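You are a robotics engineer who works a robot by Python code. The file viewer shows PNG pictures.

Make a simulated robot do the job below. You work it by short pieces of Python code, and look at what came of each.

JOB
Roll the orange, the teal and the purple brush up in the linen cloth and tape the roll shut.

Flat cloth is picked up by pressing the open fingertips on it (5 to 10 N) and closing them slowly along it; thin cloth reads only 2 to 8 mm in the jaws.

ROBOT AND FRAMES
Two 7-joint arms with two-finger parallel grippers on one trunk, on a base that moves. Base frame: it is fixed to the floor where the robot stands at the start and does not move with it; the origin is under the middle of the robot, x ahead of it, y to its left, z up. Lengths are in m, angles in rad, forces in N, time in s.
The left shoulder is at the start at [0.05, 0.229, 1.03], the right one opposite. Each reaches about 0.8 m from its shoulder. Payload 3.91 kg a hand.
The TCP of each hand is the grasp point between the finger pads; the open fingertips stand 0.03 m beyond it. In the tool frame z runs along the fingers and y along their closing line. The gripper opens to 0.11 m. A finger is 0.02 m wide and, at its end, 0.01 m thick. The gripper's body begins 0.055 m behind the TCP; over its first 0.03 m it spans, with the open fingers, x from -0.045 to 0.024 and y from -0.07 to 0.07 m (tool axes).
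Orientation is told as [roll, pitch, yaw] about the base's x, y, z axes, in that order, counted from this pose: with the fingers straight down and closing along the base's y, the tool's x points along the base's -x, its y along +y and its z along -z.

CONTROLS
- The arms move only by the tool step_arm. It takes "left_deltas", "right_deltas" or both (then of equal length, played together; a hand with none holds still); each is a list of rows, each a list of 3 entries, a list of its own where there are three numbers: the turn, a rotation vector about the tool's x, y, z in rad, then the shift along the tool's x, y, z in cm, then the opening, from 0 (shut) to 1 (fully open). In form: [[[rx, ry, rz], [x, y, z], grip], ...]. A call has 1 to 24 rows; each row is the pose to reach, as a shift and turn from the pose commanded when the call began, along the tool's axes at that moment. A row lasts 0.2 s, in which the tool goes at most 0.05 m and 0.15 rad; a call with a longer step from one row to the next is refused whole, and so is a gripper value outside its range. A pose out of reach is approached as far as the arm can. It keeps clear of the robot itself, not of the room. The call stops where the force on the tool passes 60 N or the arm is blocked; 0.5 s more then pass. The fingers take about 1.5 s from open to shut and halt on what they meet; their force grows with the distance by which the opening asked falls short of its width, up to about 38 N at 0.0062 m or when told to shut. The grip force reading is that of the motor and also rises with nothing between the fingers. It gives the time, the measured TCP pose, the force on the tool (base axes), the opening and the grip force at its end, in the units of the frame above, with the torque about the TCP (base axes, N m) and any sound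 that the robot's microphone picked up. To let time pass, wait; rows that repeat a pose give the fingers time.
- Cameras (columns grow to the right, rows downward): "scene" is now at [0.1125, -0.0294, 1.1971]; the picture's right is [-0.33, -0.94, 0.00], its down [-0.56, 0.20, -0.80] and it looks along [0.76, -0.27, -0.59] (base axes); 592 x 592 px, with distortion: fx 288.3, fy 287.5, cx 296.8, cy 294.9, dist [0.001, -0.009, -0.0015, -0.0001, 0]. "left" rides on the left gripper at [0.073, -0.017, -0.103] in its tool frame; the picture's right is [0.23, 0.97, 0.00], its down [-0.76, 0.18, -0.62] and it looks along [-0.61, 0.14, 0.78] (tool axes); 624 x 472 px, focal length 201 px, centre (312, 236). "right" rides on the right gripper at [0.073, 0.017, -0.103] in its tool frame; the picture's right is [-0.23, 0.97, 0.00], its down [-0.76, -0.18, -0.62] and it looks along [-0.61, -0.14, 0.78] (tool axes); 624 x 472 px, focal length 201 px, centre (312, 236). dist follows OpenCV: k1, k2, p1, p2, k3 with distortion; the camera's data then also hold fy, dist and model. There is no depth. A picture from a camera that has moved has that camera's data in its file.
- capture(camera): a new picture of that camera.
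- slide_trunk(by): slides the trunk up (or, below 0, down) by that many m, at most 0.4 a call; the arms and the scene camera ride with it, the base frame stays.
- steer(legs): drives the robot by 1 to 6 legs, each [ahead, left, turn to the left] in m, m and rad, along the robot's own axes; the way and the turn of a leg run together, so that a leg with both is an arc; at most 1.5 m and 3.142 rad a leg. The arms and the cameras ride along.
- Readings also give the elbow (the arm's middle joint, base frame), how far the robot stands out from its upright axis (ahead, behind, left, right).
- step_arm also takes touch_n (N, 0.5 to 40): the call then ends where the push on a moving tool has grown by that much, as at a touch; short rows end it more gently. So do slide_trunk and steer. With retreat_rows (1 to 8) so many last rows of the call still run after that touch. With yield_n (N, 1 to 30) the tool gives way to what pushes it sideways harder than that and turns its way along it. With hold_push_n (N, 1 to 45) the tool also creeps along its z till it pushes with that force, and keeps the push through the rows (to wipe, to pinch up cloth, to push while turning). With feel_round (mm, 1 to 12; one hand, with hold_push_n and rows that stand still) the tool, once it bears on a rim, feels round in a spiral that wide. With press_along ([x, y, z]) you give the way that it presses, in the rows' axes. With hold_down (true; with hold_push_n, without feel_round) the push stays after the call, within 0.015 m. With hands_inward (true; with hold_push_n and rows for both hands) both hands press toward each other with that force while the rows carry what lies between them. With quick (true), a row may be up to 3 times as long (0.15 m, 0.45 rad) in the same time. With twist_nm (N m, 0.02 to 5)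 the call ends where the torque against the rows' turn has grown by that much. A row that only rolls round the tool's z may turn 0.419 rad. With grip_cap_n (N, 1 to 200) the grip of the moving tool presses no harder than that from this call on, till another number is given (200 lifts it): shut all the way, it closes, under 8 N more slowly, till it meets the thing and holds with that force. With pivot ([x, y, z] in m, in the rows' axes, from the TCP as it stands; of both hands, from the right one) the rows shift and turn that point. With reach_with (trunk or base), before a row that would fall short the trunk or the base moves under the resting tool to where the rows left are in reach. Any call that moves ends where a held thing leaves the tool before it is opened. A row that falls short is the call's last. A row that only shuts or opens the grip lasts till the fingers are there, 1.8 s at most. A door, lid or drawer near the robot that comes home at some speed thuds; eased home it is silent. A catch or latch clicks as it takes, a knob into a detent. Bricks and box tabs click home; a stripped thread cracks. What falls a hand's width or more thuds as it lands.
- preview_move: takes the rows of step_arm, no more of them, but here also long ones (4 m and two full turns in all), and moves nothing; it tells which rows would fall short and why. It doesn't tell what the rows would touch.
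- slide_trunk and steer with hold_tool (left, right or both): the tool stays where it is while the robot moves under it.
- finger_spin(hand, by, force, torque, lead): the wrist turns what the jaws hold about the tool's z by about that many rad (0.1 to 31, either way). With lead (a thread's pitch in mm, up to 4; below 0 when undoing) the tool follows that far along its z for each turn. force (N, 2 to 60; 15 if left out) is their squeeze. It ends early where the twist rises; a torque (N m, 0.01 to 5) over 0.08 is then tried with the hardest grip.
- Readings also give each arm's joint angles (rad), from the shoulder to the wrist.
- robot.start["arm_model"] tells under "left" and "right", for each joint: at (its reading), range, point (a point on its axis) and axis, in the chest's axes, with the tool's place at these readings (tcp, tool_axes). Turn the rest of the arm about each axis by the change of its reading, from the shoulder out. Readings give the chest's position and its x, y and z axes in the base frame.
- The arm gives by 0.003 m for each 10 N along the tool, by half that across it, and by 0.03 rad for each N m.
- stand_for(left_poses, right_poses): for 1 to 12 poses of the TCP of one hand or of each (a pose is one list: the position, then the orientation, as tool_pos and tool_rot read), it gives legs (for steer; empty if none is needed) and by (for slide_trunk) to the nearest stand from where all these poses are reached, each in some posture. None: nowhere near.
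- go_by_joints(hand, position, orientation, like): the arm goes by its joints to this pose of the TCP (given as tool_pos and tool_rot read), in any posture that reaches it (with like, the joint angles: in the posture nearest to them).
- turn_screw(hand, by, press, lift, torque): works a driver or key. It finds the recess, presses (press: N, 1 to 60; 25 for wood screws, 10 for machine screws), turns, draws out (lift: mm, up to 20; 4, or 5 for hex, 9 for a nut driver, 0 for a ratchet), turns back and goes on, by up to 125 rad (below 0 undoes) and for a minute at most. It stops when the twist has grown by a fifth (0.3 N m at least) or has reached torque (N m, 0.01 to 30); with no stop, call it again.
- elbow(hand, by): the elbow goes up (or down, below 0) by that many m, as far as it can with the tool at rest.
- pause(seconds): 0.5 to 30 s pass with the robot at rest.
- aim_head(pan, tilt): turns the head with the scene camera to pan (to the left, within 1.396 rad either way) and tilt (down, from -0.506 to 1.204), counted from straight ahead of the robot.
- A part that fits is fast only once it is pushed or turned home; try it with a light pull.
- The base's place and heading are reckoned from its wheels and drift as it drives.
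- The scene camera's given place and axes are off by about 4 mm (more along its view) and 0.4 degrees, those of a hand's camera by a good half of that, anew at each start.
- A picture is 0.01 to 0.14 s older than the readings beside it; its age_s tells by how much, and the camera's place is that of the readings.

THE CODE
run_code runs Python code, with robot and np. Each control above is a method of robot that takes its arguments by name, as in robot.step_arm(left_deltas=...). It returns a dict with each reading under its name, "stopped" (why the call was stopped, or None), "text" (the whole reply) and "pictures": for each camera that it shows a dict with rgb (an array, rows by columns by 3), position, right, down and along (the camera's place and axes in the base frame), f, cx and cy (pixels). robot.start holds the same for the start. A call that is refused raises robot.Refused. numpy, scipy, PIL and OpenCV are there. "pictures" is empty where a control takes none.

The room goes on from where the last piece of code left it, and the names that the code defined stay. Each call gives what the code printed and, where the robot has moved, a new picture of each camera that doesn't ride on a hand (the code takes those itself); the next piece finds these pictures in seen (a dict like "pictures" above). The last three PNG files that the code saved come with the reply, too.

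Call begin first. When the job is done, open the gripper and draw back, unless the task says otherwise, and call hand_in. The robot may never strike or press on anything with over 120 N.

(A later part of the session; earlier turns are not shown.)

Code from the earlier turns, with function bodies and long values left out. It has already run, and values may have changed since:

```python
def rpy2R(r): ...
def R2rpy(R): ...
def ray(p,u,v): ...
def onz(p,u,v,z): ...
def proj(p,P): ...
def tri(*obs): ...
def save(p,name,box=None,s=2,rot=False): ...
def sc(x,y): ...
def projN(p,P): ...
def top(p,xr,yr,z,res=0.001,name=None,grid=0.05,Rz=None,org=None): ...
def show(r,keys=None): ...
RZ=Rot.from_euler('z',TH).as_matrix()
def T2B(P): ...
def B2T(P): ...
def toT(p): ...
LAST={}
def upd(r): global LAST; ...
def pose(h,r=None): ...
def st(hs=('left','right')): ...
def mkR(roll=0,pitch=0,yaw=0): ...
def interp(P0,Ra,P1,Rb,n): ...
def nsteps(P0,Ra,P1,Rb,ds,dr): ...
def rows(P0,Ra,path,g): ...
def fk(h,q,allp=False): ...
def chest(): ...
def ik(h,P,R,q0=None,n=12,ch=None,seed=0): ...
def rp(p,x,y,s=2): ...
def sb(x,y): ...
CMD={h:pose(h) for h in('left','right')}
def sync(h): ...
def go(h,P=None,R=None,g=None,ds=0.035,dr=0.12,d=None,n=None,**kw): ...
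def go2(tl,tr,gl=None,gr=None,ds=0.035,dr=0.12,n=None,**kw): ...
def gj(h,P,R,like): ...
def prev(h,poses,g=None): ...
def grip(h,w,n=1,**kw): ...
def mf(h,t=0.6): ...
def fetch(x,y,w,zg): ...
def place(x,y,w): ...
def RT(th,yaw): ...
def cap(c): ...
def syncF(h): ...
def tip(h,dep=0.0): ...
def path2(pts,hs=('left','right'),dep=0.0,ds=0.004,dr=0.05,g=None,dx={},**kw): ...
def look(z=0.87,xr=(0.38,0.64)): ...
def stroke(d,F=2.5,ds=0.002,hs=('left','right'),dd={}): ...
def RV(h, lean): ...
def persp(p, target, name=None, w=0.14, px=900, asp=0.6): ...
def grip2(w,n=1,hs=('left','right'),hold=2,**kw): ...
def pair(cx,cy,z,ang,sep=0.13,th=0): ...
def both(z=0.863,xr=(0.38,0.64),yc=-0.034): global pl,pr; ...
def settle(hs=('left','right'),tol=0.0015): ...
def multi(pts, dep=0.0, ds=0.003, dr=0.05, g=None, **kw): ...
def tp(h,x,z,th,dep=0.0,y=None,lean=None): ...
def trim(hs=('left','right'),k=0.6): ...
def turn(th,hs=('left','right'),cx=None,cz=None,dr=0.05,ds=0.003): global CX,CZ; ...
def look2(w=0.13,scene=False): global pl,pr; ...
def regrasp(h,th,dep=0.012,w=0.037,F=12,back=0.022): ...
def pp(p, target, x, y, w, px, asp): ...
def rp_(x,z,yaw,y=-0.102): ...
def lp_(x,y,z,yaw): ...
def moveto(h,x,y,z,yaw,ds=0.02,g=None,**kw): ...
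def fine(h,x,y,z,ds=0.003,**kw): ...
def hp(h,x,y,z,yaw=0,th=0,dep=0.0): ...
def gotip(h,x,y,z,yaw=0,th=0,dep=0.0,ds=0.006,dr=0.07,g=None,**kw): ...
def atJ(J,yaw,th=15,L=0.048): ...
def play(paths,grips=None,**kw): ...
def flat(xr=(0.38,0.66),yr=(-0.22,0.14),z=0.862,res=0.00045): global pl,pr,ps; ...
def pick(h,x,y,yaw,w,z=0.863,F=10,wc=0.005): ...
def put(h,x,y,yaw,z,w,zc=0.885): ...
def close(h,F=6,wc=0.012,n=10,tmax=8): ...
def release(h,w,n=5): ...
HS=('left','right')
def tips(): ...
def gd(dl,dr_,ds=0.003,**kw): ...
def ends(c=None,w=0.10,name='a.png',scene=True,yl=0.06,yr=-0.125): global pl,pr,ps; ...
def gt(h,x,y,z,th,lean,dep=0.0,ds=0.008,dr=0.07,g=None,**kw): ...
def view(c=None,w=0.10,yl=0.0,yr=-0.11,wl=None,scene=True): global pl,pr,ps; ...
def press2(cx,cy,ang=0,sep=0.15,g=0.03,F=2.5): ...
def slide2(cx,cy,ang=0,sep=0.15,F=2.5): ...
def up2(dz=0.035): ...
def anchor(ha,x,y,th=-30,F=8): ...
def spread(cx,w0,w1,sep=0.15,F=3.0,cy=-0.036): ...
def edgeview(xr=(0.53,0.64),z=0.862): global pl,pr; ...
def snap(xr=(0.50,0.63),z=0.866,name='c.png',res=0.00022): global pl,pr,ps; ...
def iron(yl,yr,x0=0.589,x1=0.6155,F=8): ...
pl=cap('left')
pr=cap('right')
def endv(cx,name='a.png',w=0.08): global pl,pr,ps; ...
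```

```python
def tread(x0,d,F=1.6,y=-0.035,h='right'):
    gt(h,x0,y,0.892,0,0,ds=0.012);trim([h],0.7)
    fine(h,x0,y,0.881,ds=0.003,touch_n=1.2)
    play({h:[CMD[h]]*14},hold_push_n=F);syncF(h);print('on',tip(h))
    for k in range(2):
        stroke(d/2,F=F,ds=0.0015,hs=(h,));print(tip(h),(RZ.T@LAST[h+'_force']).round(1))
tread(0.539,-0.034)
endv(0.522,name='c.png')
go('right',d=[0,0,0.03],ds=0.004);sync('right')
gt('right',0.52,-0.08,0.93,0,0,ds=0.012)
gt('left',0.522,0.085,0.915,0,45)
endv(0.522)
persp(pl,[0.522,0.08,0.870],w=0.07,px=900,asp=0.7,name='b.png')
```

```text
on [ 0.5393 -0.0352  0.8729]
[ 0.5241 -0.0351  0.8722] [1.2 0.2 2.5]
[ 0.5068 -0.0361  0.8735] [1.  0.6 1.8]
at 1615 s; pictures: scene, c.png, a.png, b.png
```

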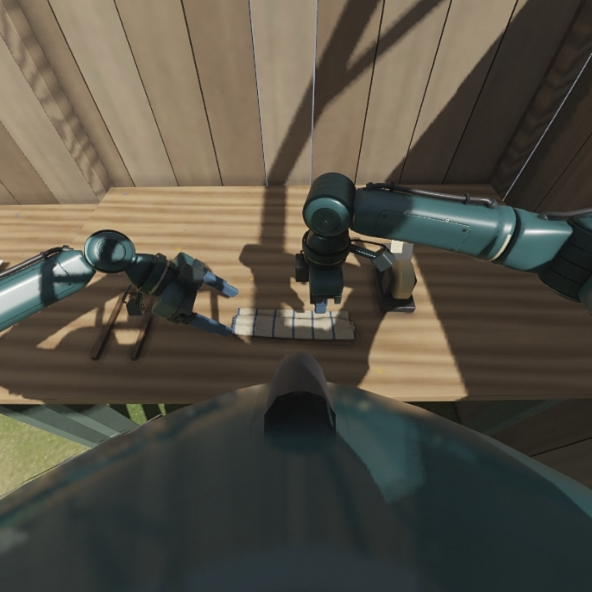

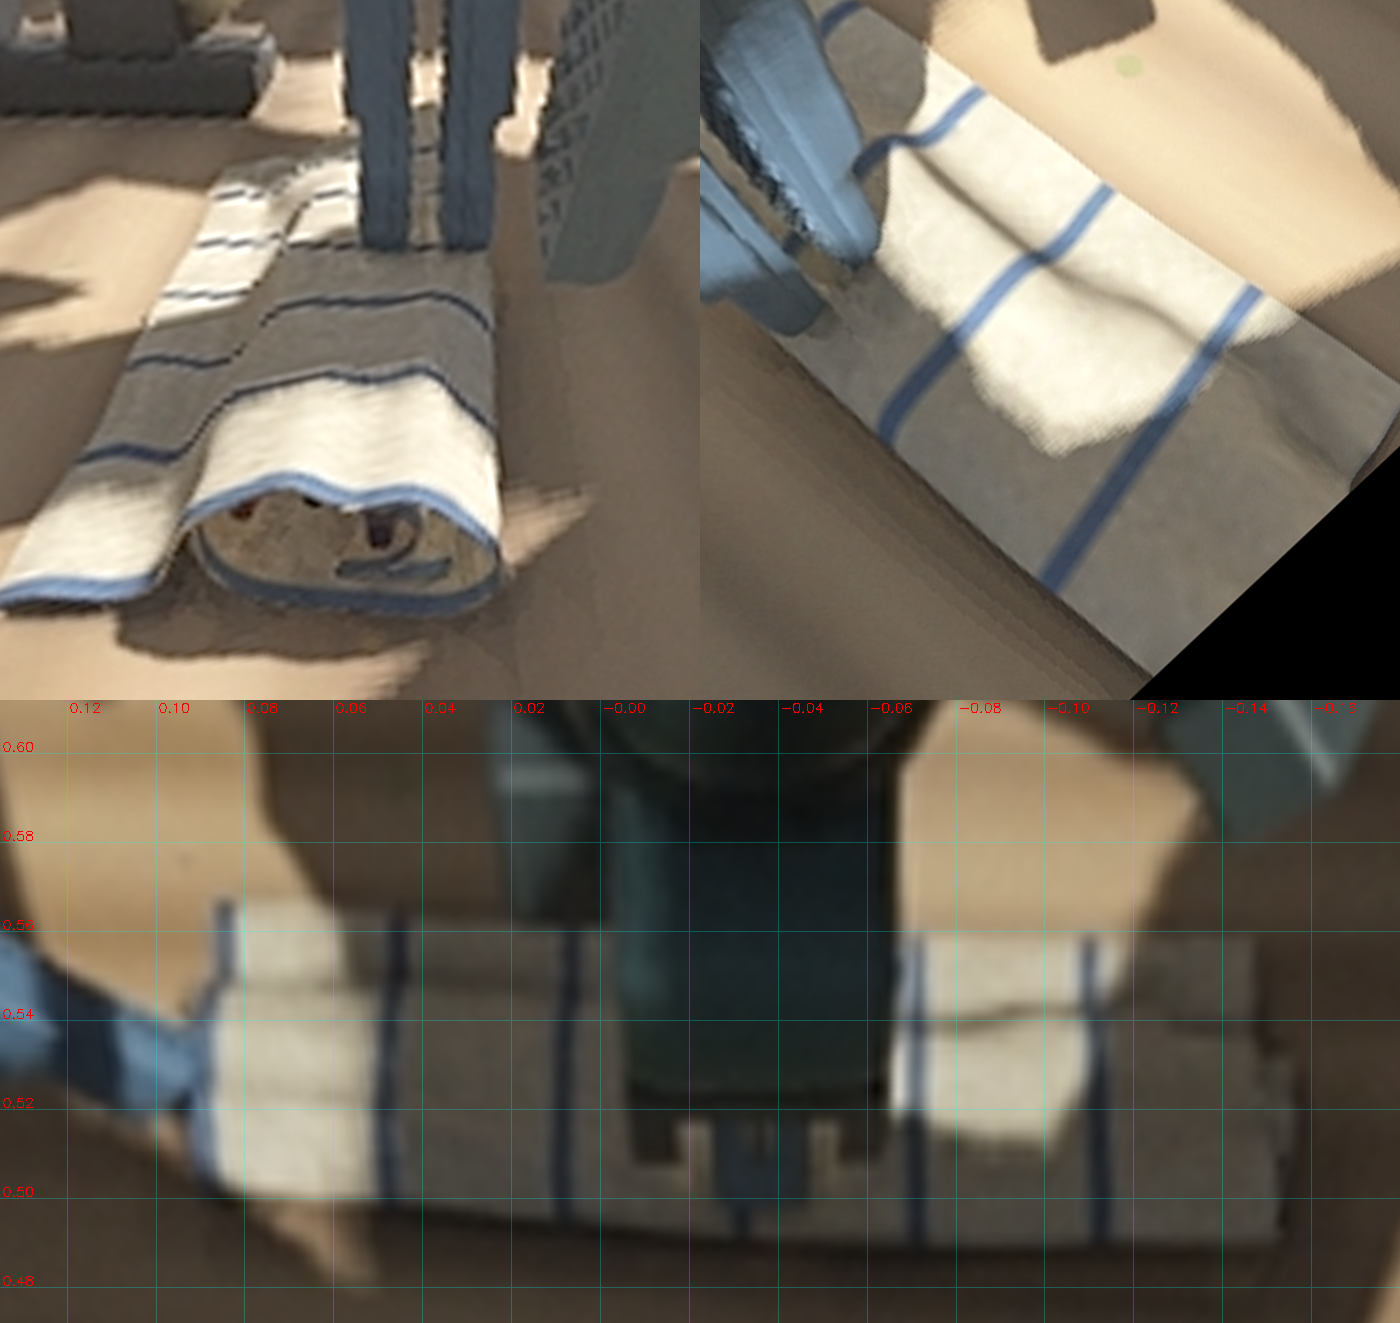

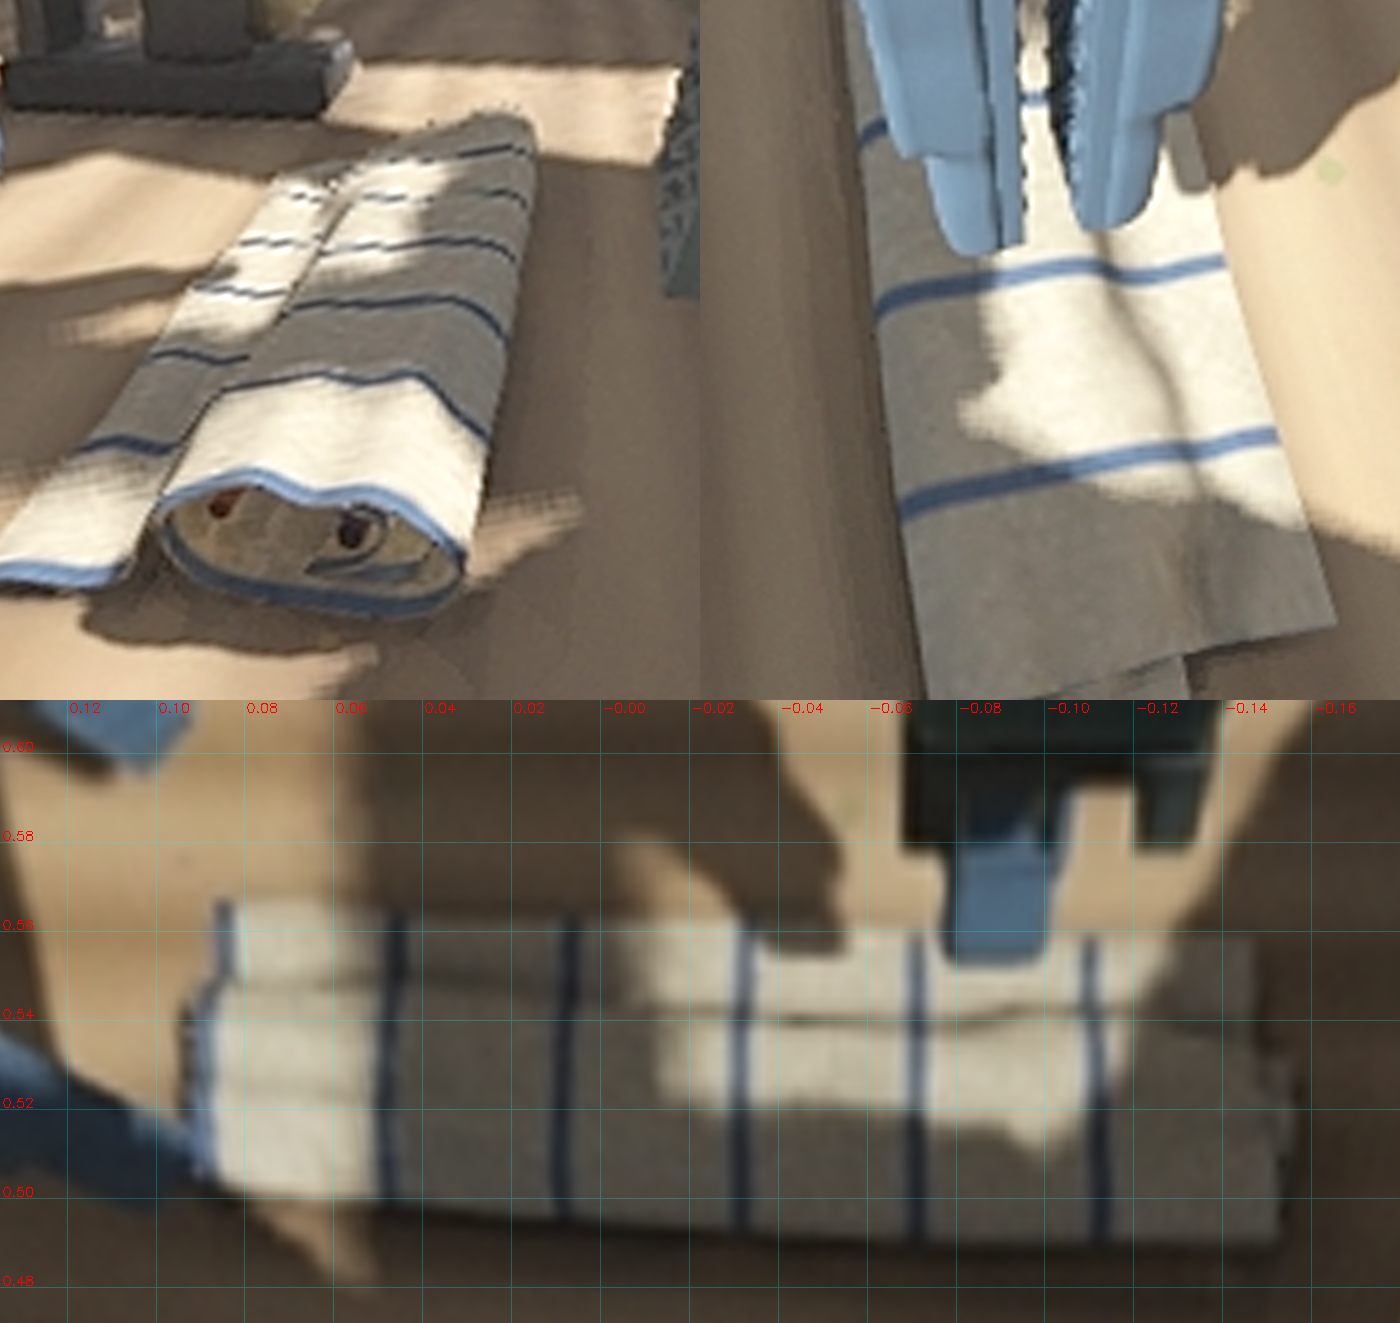

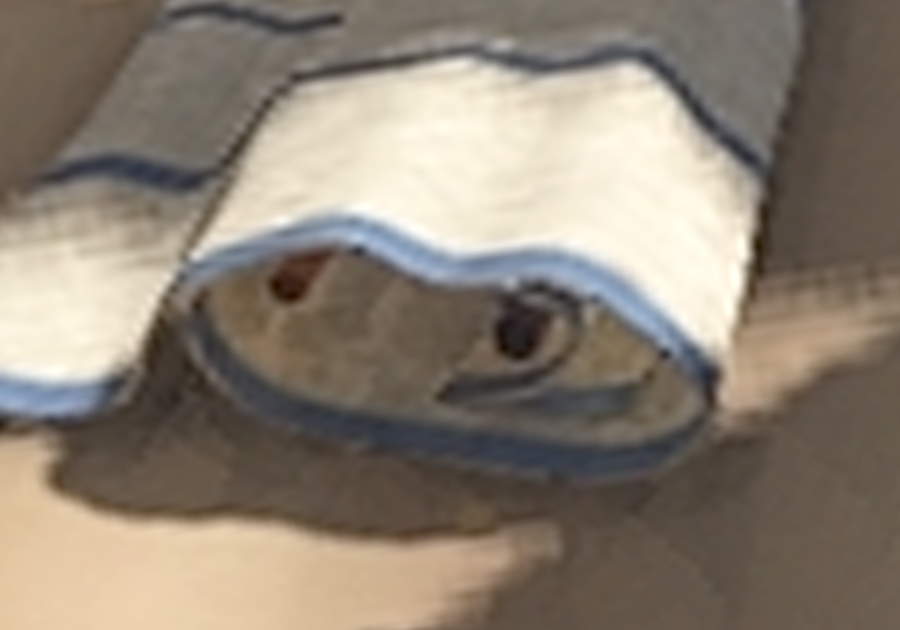

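```python
tread(0.510,0.026,F=1.5)
endv(0.528,name='c.png')
go('right',d=[0,0,0.03],ds=0.004);sync('right')
gt('right',0.53,-0.08,0.93,0,0,ds=0.012)
endv(0.528)
persp(pl,[0.528,0.08,0.870],w=0.07,px=900,asp=0.7,name='b.png')
```

```text
on [ 0.5098 -0.0367  0.8728]
[ 0.5232 -0.0368  0.8728] [-0.3 -0.4  2.1]
[ 0.5358 -0.0365  0.8736] [-0.7 -1.4  2.1]
at 1628 s; pictures: scene, c.png, a.png, b.png
```

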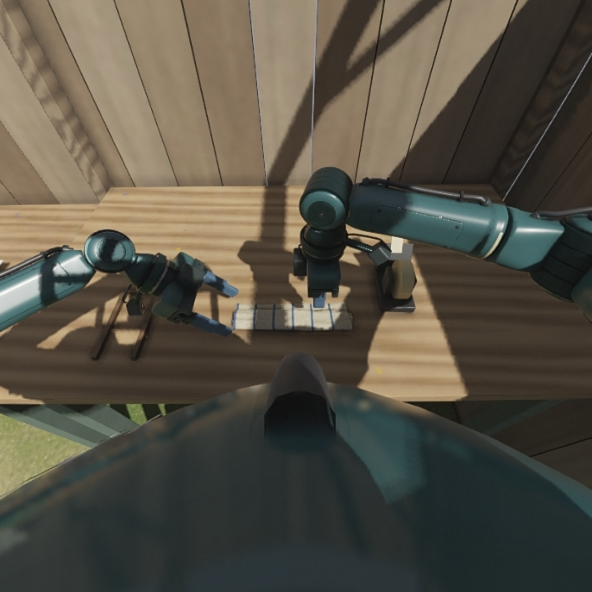

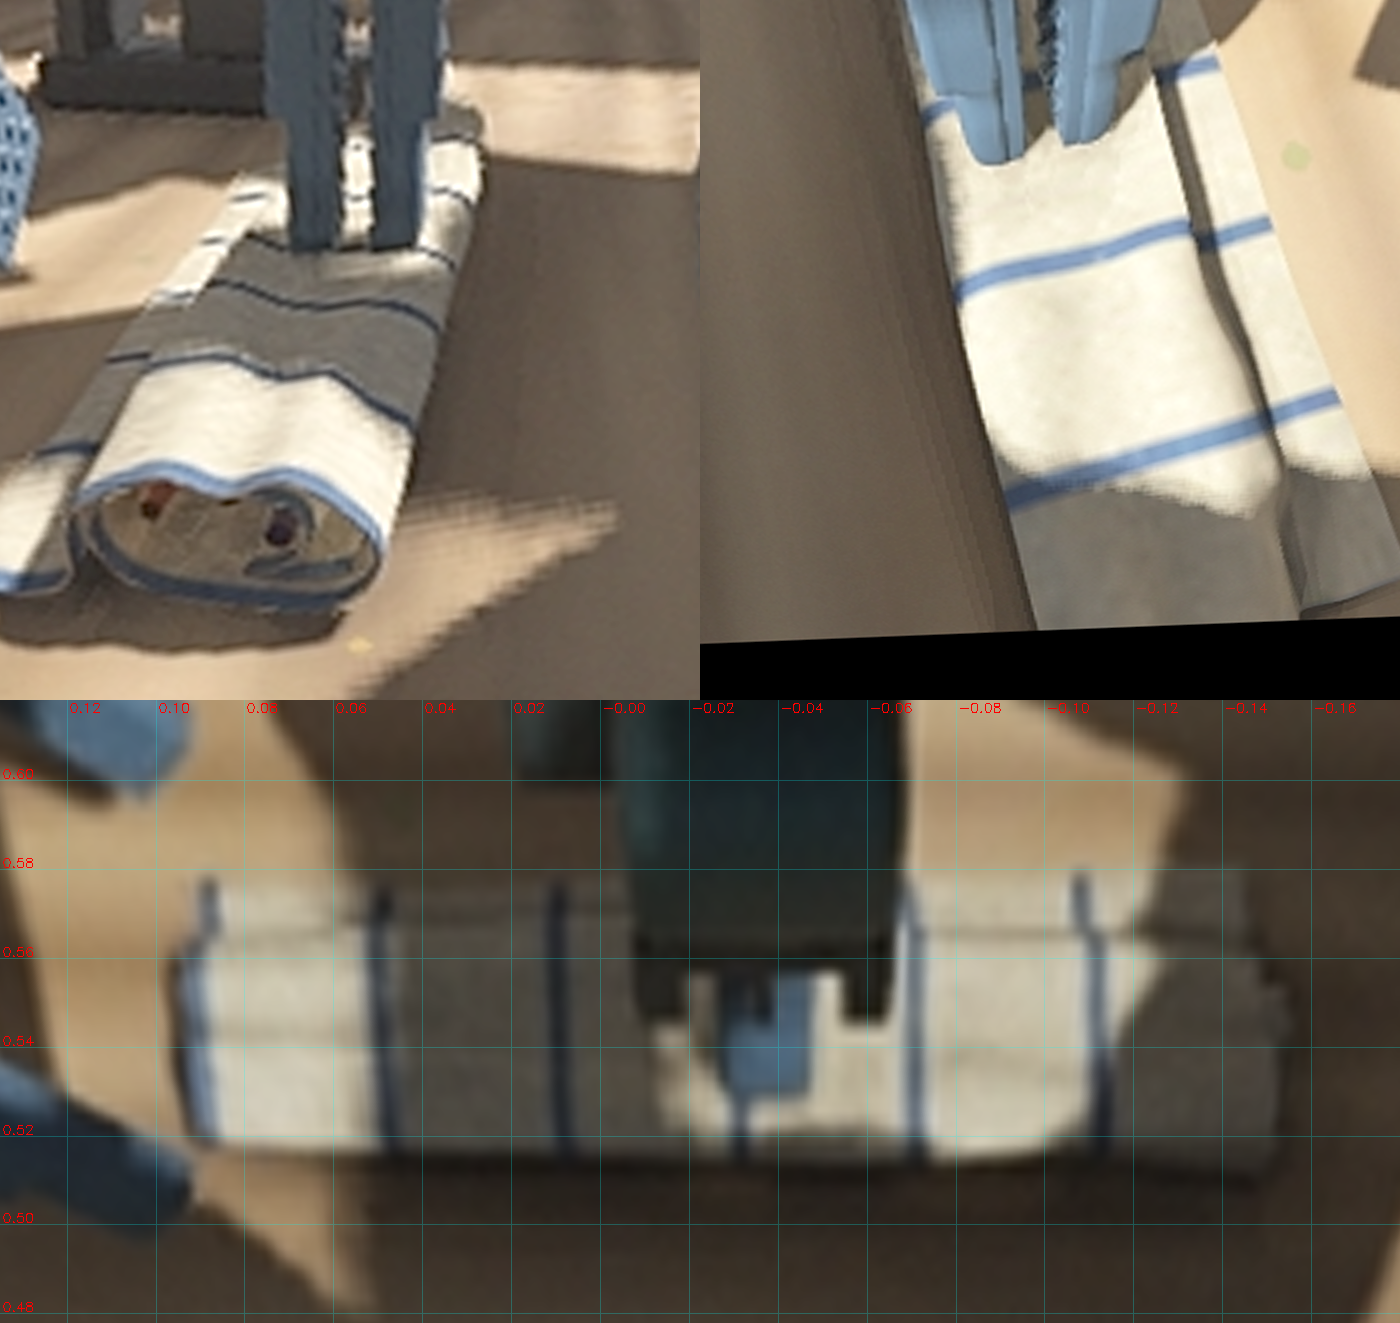

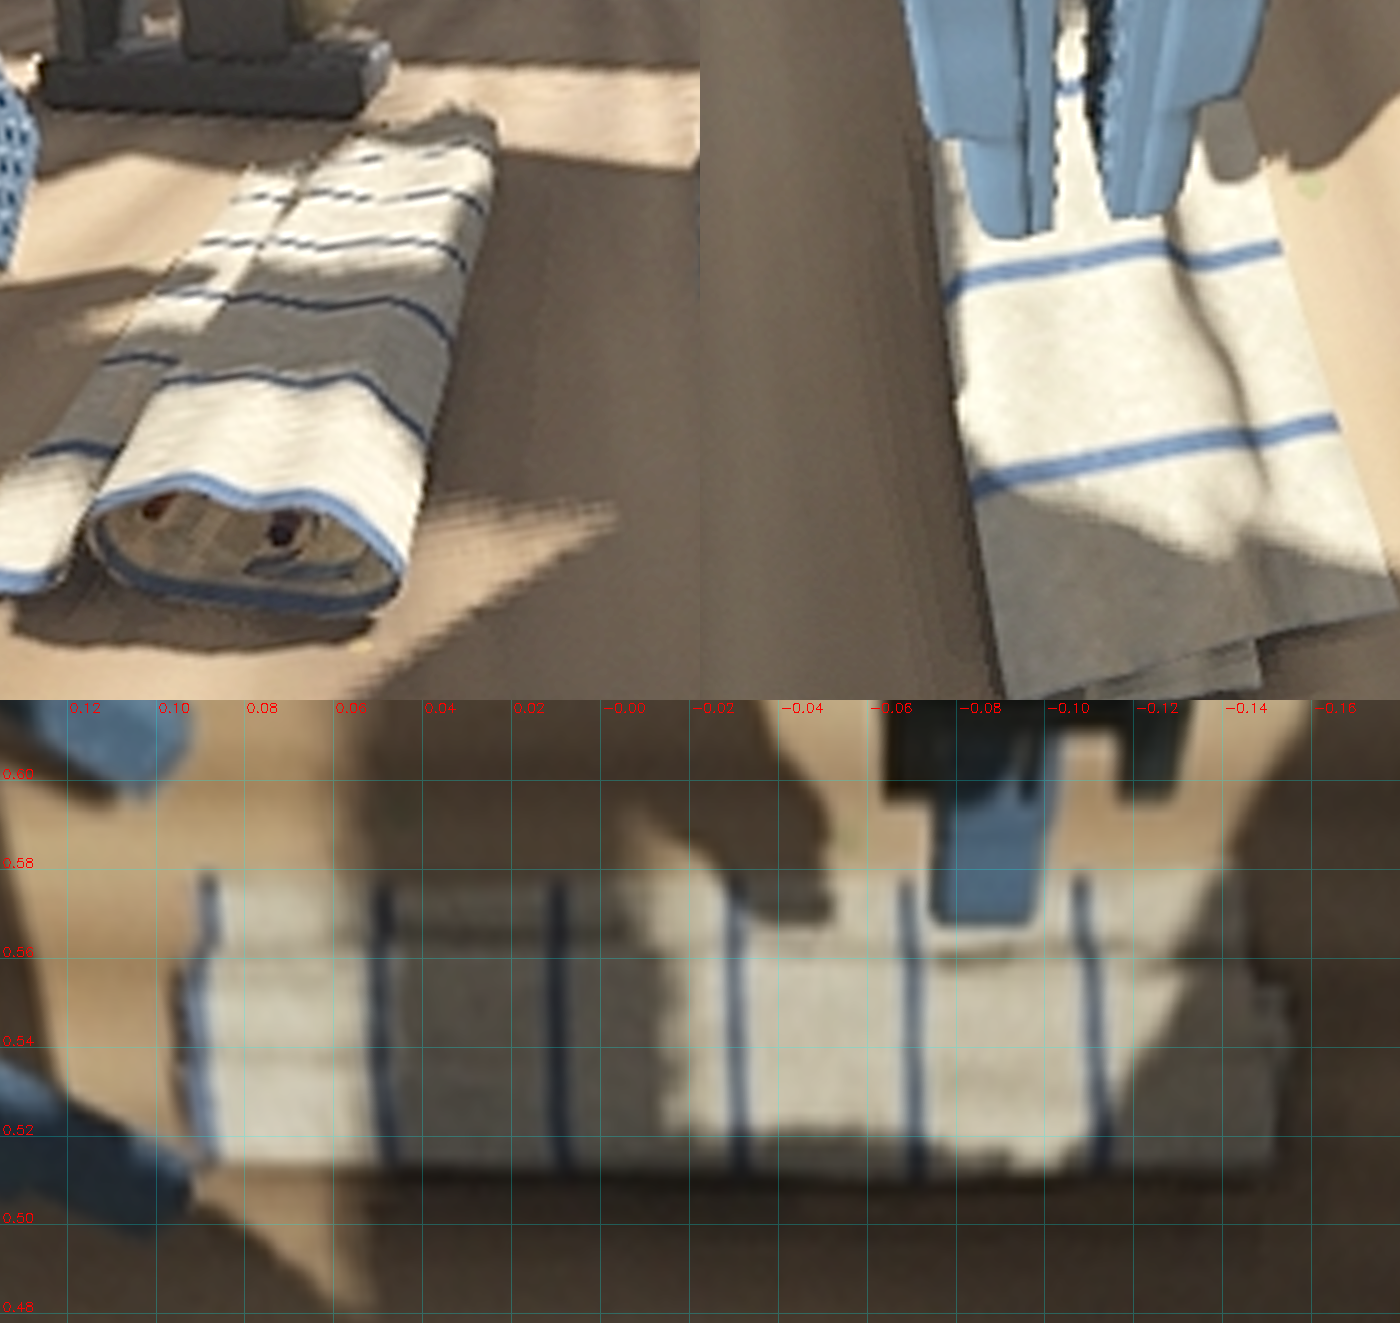

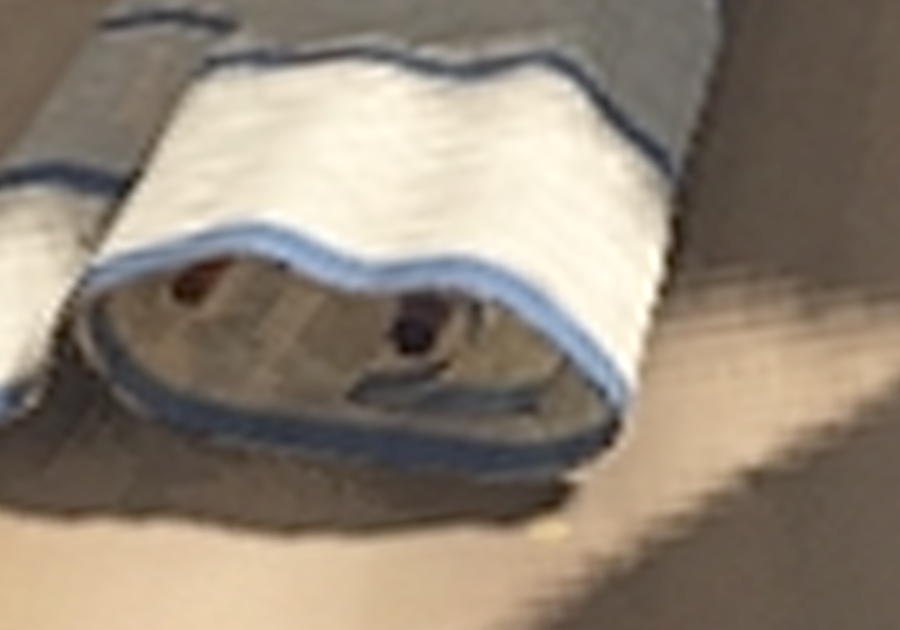

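```python
gt('left',0.56,0.05,0.94,0,0,g=0.008,dr=0.1,ds=0.012)
go2(tp('left',0.5805,0.895,0,y=0.028),tp('right',0.5805,0.895,0,y=-0.09),gl=0.008/0.11,gr=0.008/0.11,ds=0.012);settle();trim(k=0.7)
a=tips();gd([0.5805-a['left'][0],0,0.868-a['left'][2]],[0.5805-a['right'][0],0,0.868-a['right'][2]],ds=0.004)
print(tips())
snap(xr=(0.49,0.62),z=0.863,name='a.png')
```

```text
{'left': array([0.5807, 0.0284, 0.8694]), 'right': array([ 0.5814, -0.0912,  0.8718])}
at 1634 s; pictures: scene, a.png
```

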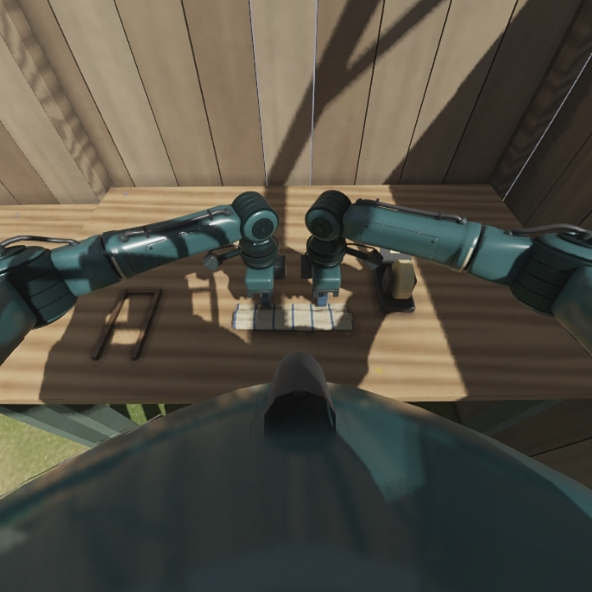

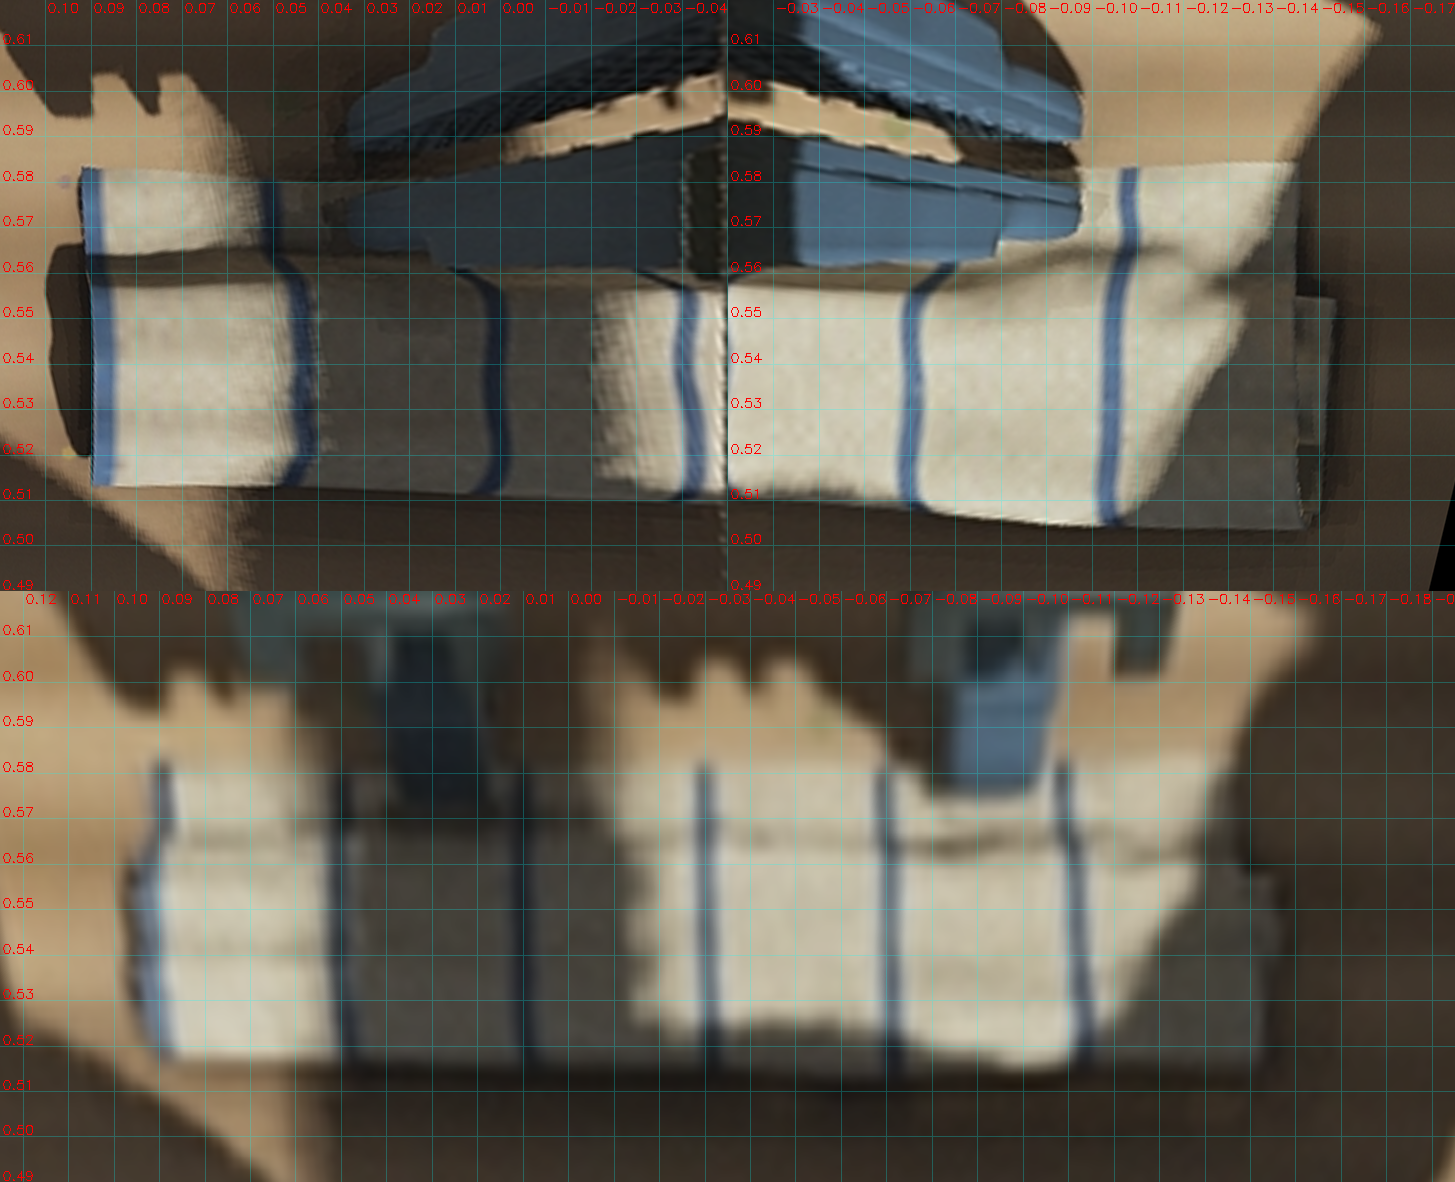

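```python
gd([0,0,-0.003],[0,0,-0.005],ds=0.002)
play({h:[CMD[h]]*12 for h in HS},hold_push_n=3)
for h in HS: syncF(h)
print(tips())
stroke(0.02,F=3,ds=0.0015);print(tips())
snap(xr=(0.49,0.62),z=0.863,name='a.png')
```

```text
{'left': array([0.5803, 0.0278, 0.861 ]), 'right': array([ 0.581 , -0.091 ,  0.8621])}
{'left': array([0.5997, 0.0263, 0.8621]), 'right': array([ 0.6015, -0.0914,  0.8613])}
at 1640 s; pictures: scene, a.png
```

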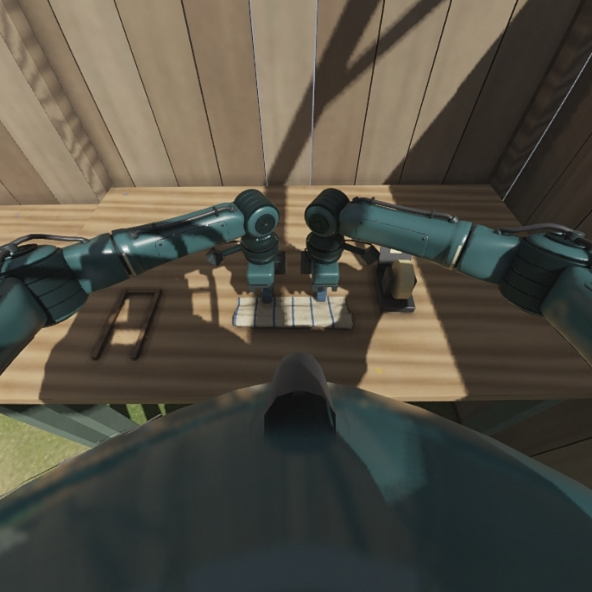

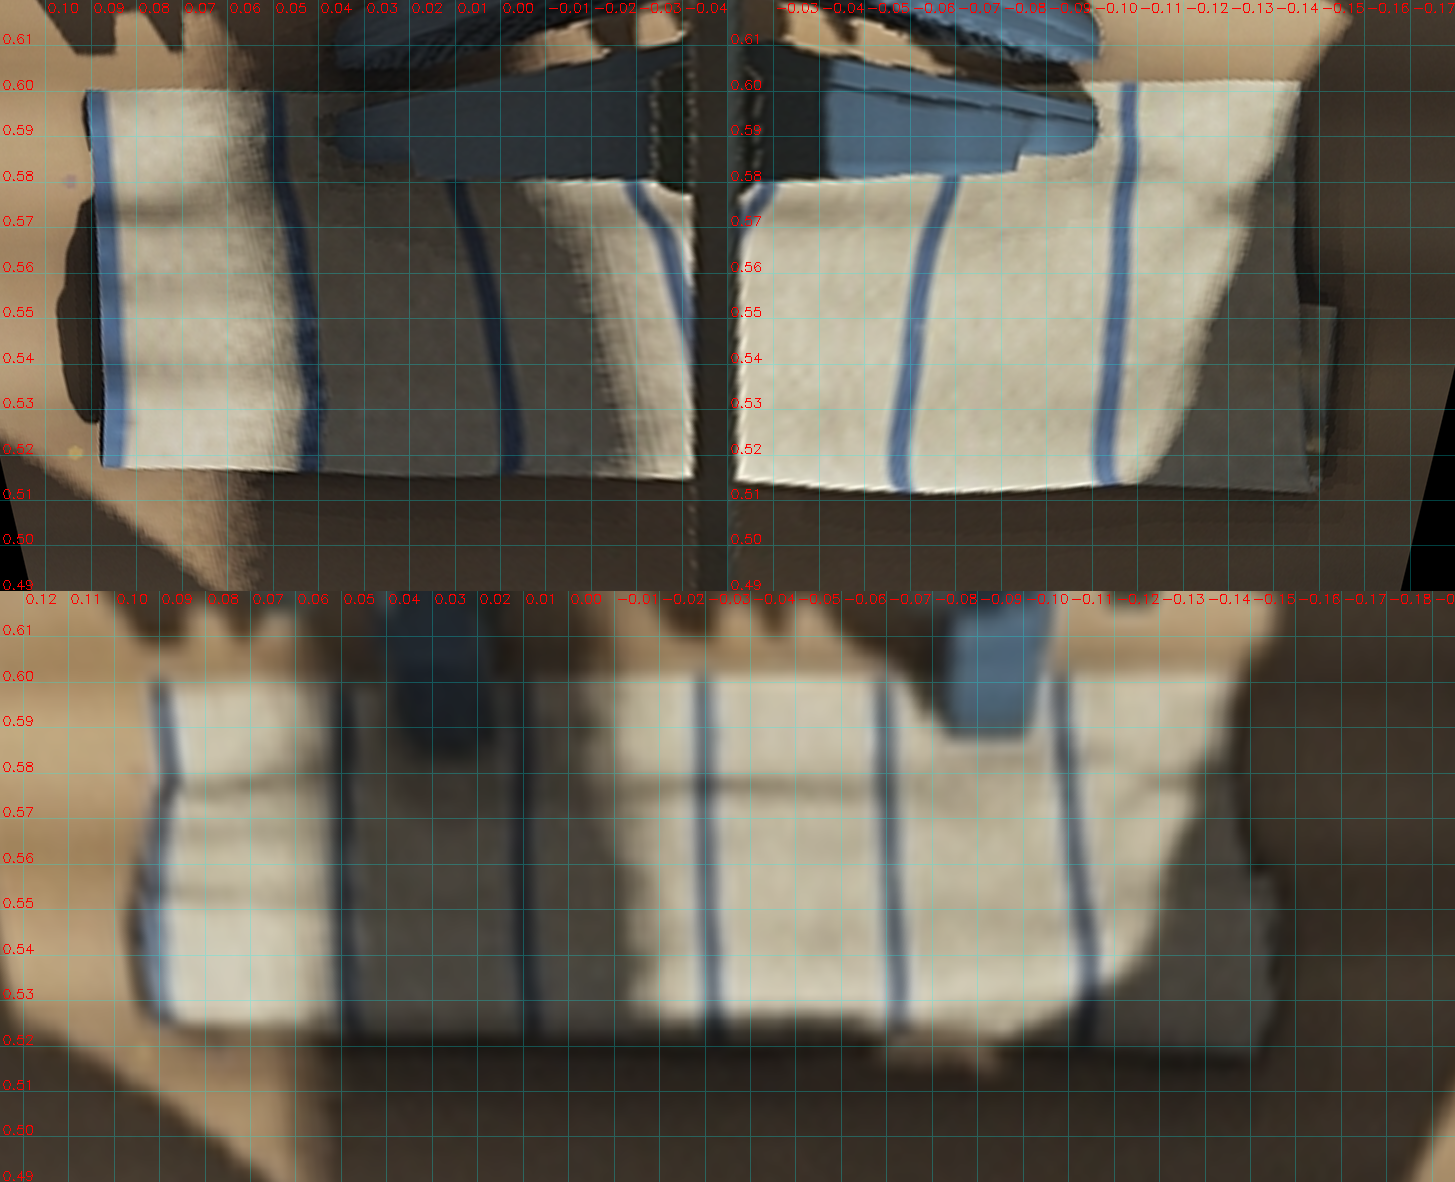

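```python
stroke(0.012,F=3,ds=0.0015);print(tips())
snap(xr=(0.49,0.62),z=0.863,name='a.png')
```

```text
{'left': array([0.6113, 0.0271, 0.8615]), 'right': array([ 0.6128, -0.0899,  0.8619])}
at 1643 s; pictures: scene, a.png
```

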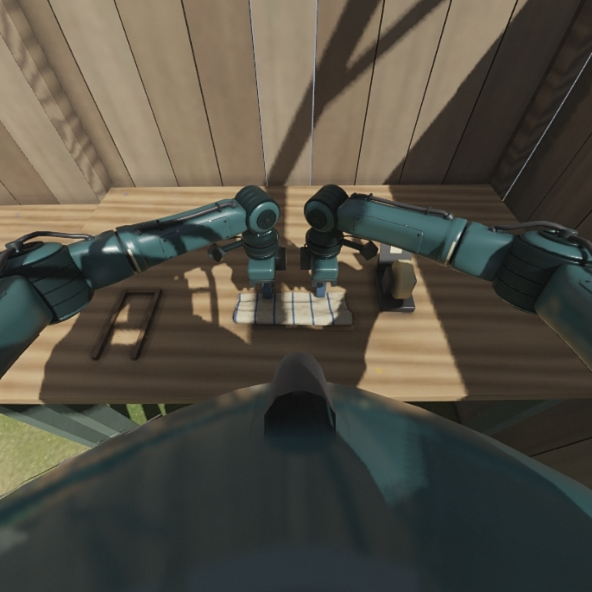

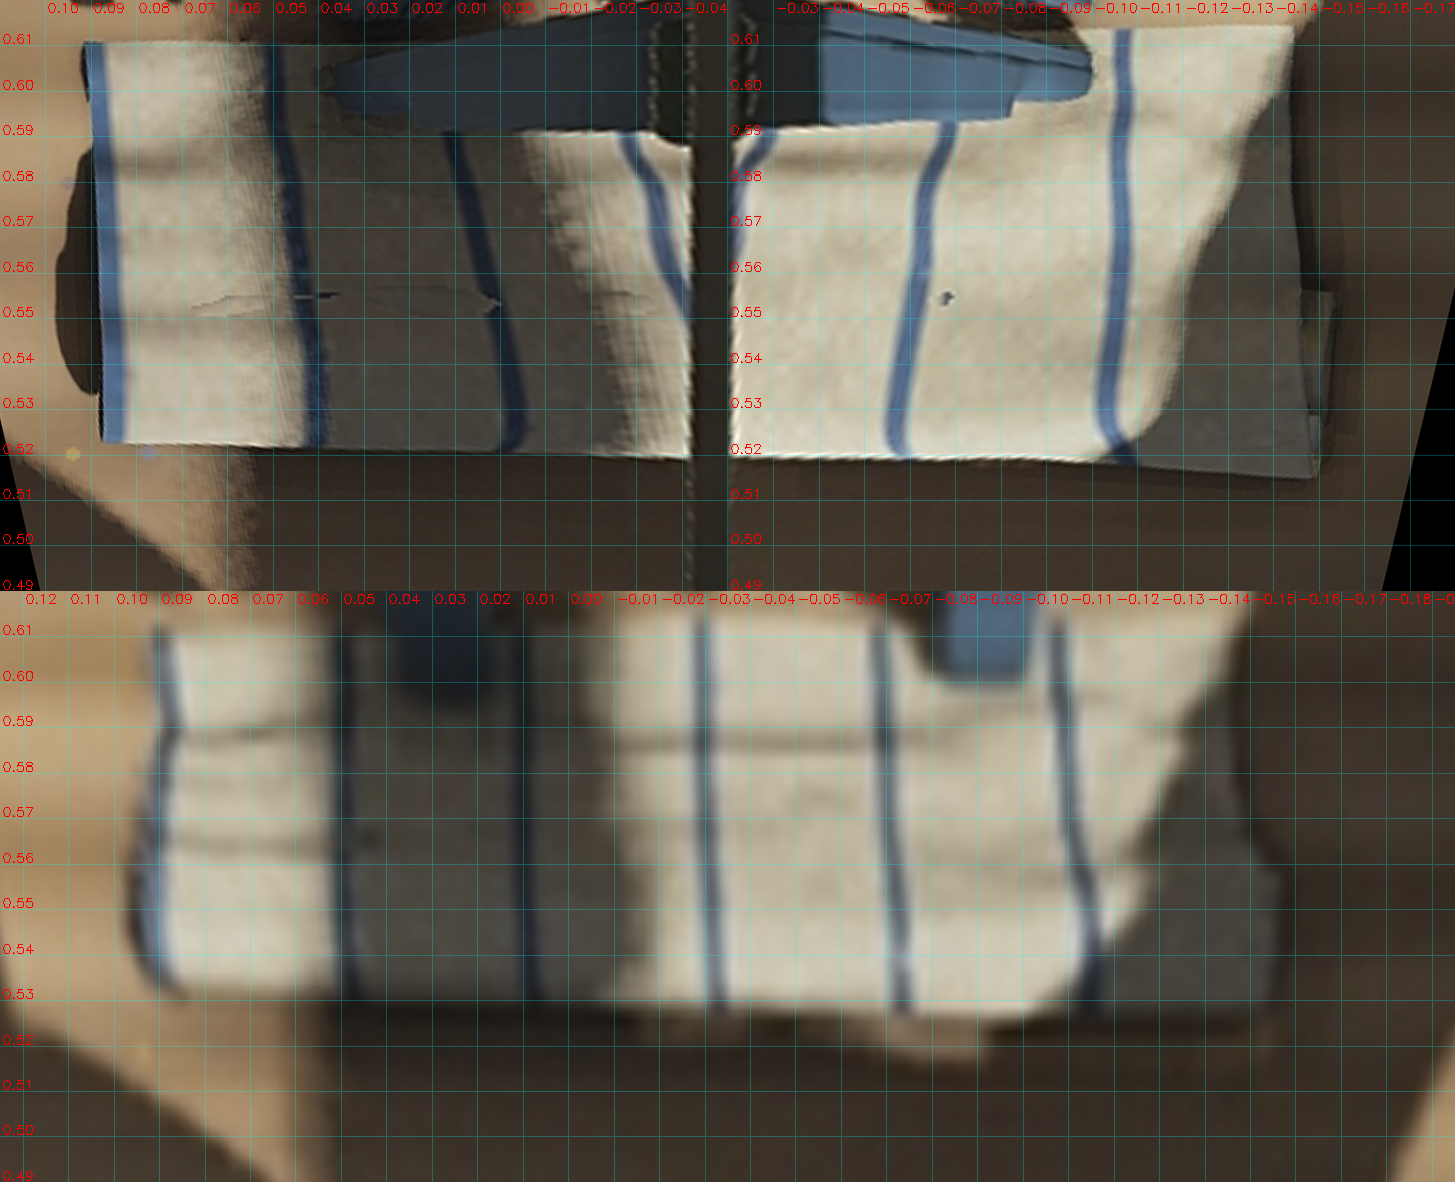

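```python
up2(0.035)
gt('right',0.545,-0.09,0.93,0,0,ds=0.012,g=0.05)
gt('left',0.56,0.06,0.93,0,10,g=0.08)
gt('left',0.542,0.085,0.915,0,45,g=0.08)
endv(0.542)
persp(pl,[0.542,0.08,0.870],w=0.07,px=900,asp=0.7,name='b.png')
```

```text
at 1653 s; pictures: scene, a.png, b.png
```

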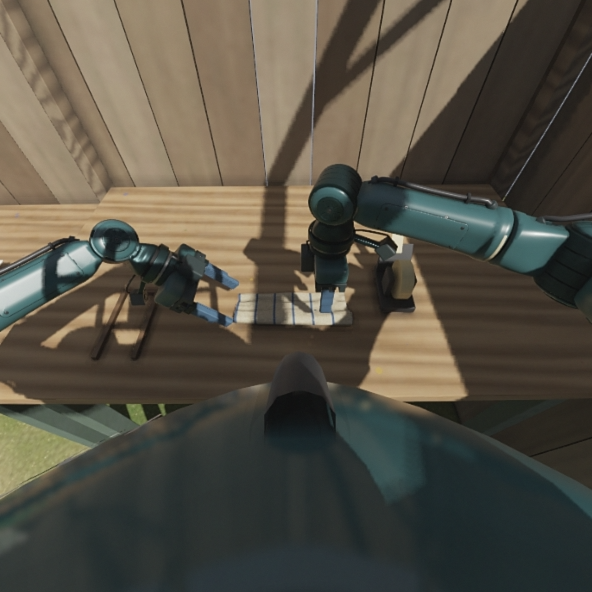

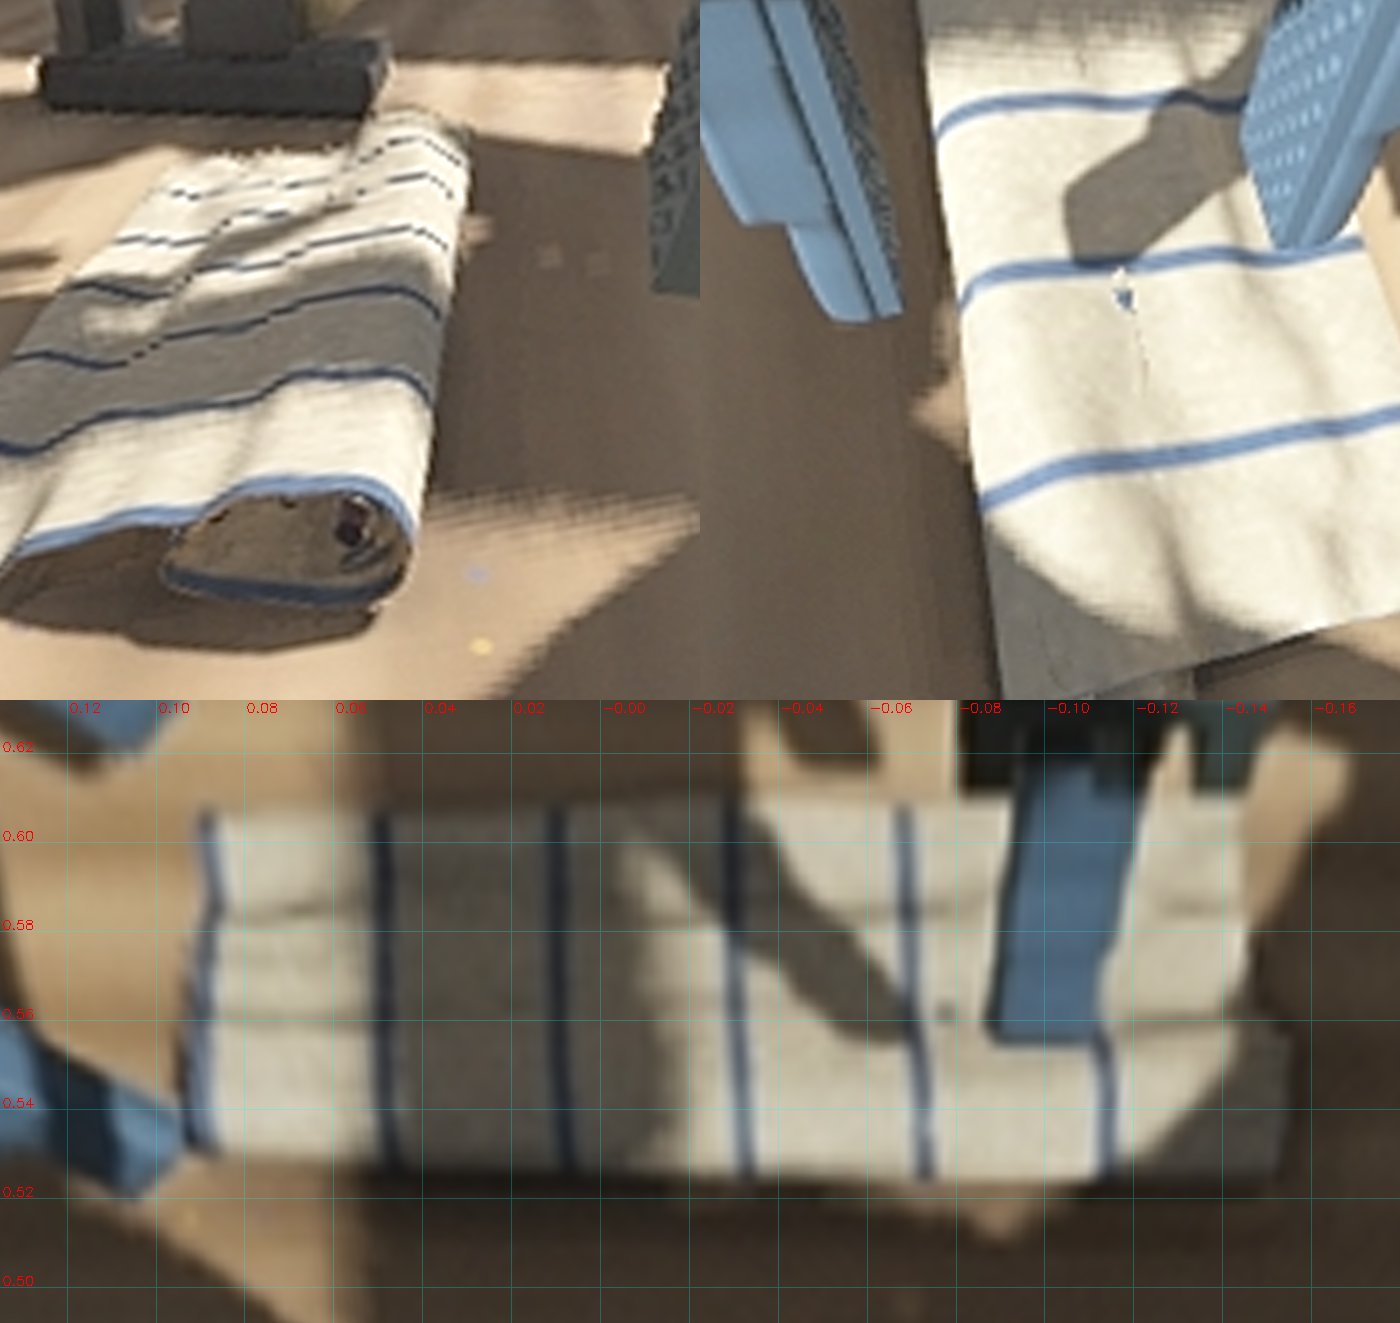

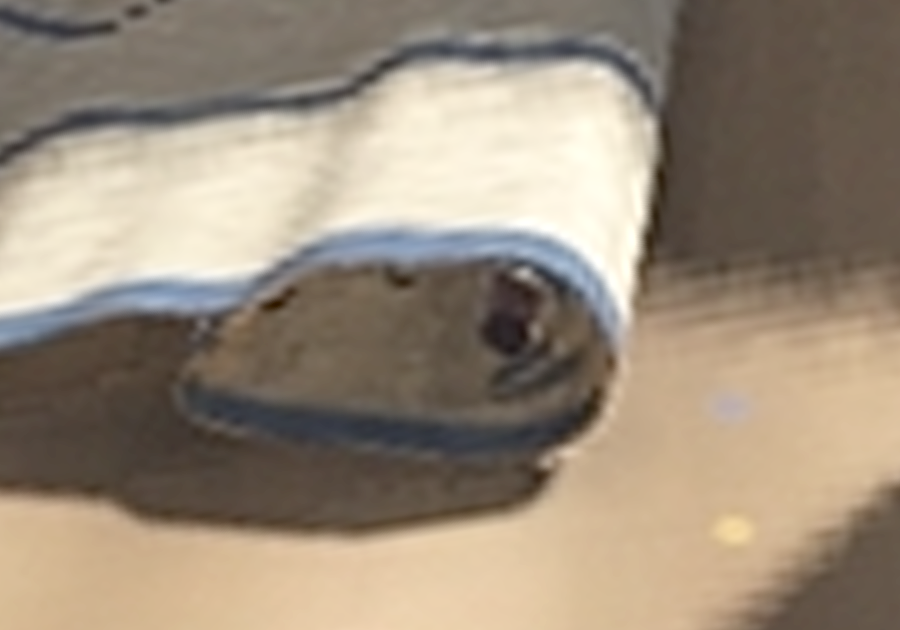

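```python
gt('right',0.540,-0.052,0.895,0,0,ds=0.01,g=0.048,grip_cap_n=200);settle(['right']);trim(['right'],0.7)
fine('right',0.540,-0.052,0.870,ds=0.004,touch_n=2);print(tip('right'))
go('right',d=[0.540-tip('right')[0],0,0.8638-tip('right')[2]],ds=0.0015,touch_n=2);print(tip('right'))
endv(0.542,name='c.png')
close('right',F=5,wc=0.019,n=16);print(tip('right'))
endv(0.542)
persp(pl,[0.542,0.08,0.870],w=0.07,px=900,asp=0.7,name='b.png')
```

```text
[ 0.5389 -0.0511  0.8687]
[ 0.5401 -0.0512  0.8652]
closed right 0.0223 4.0 [1.4 0.3 0.4]
[ 0.5403 -0.0511  0.8654]
at 1665 s; pictures: scene, c.png, a.png, b.png
```

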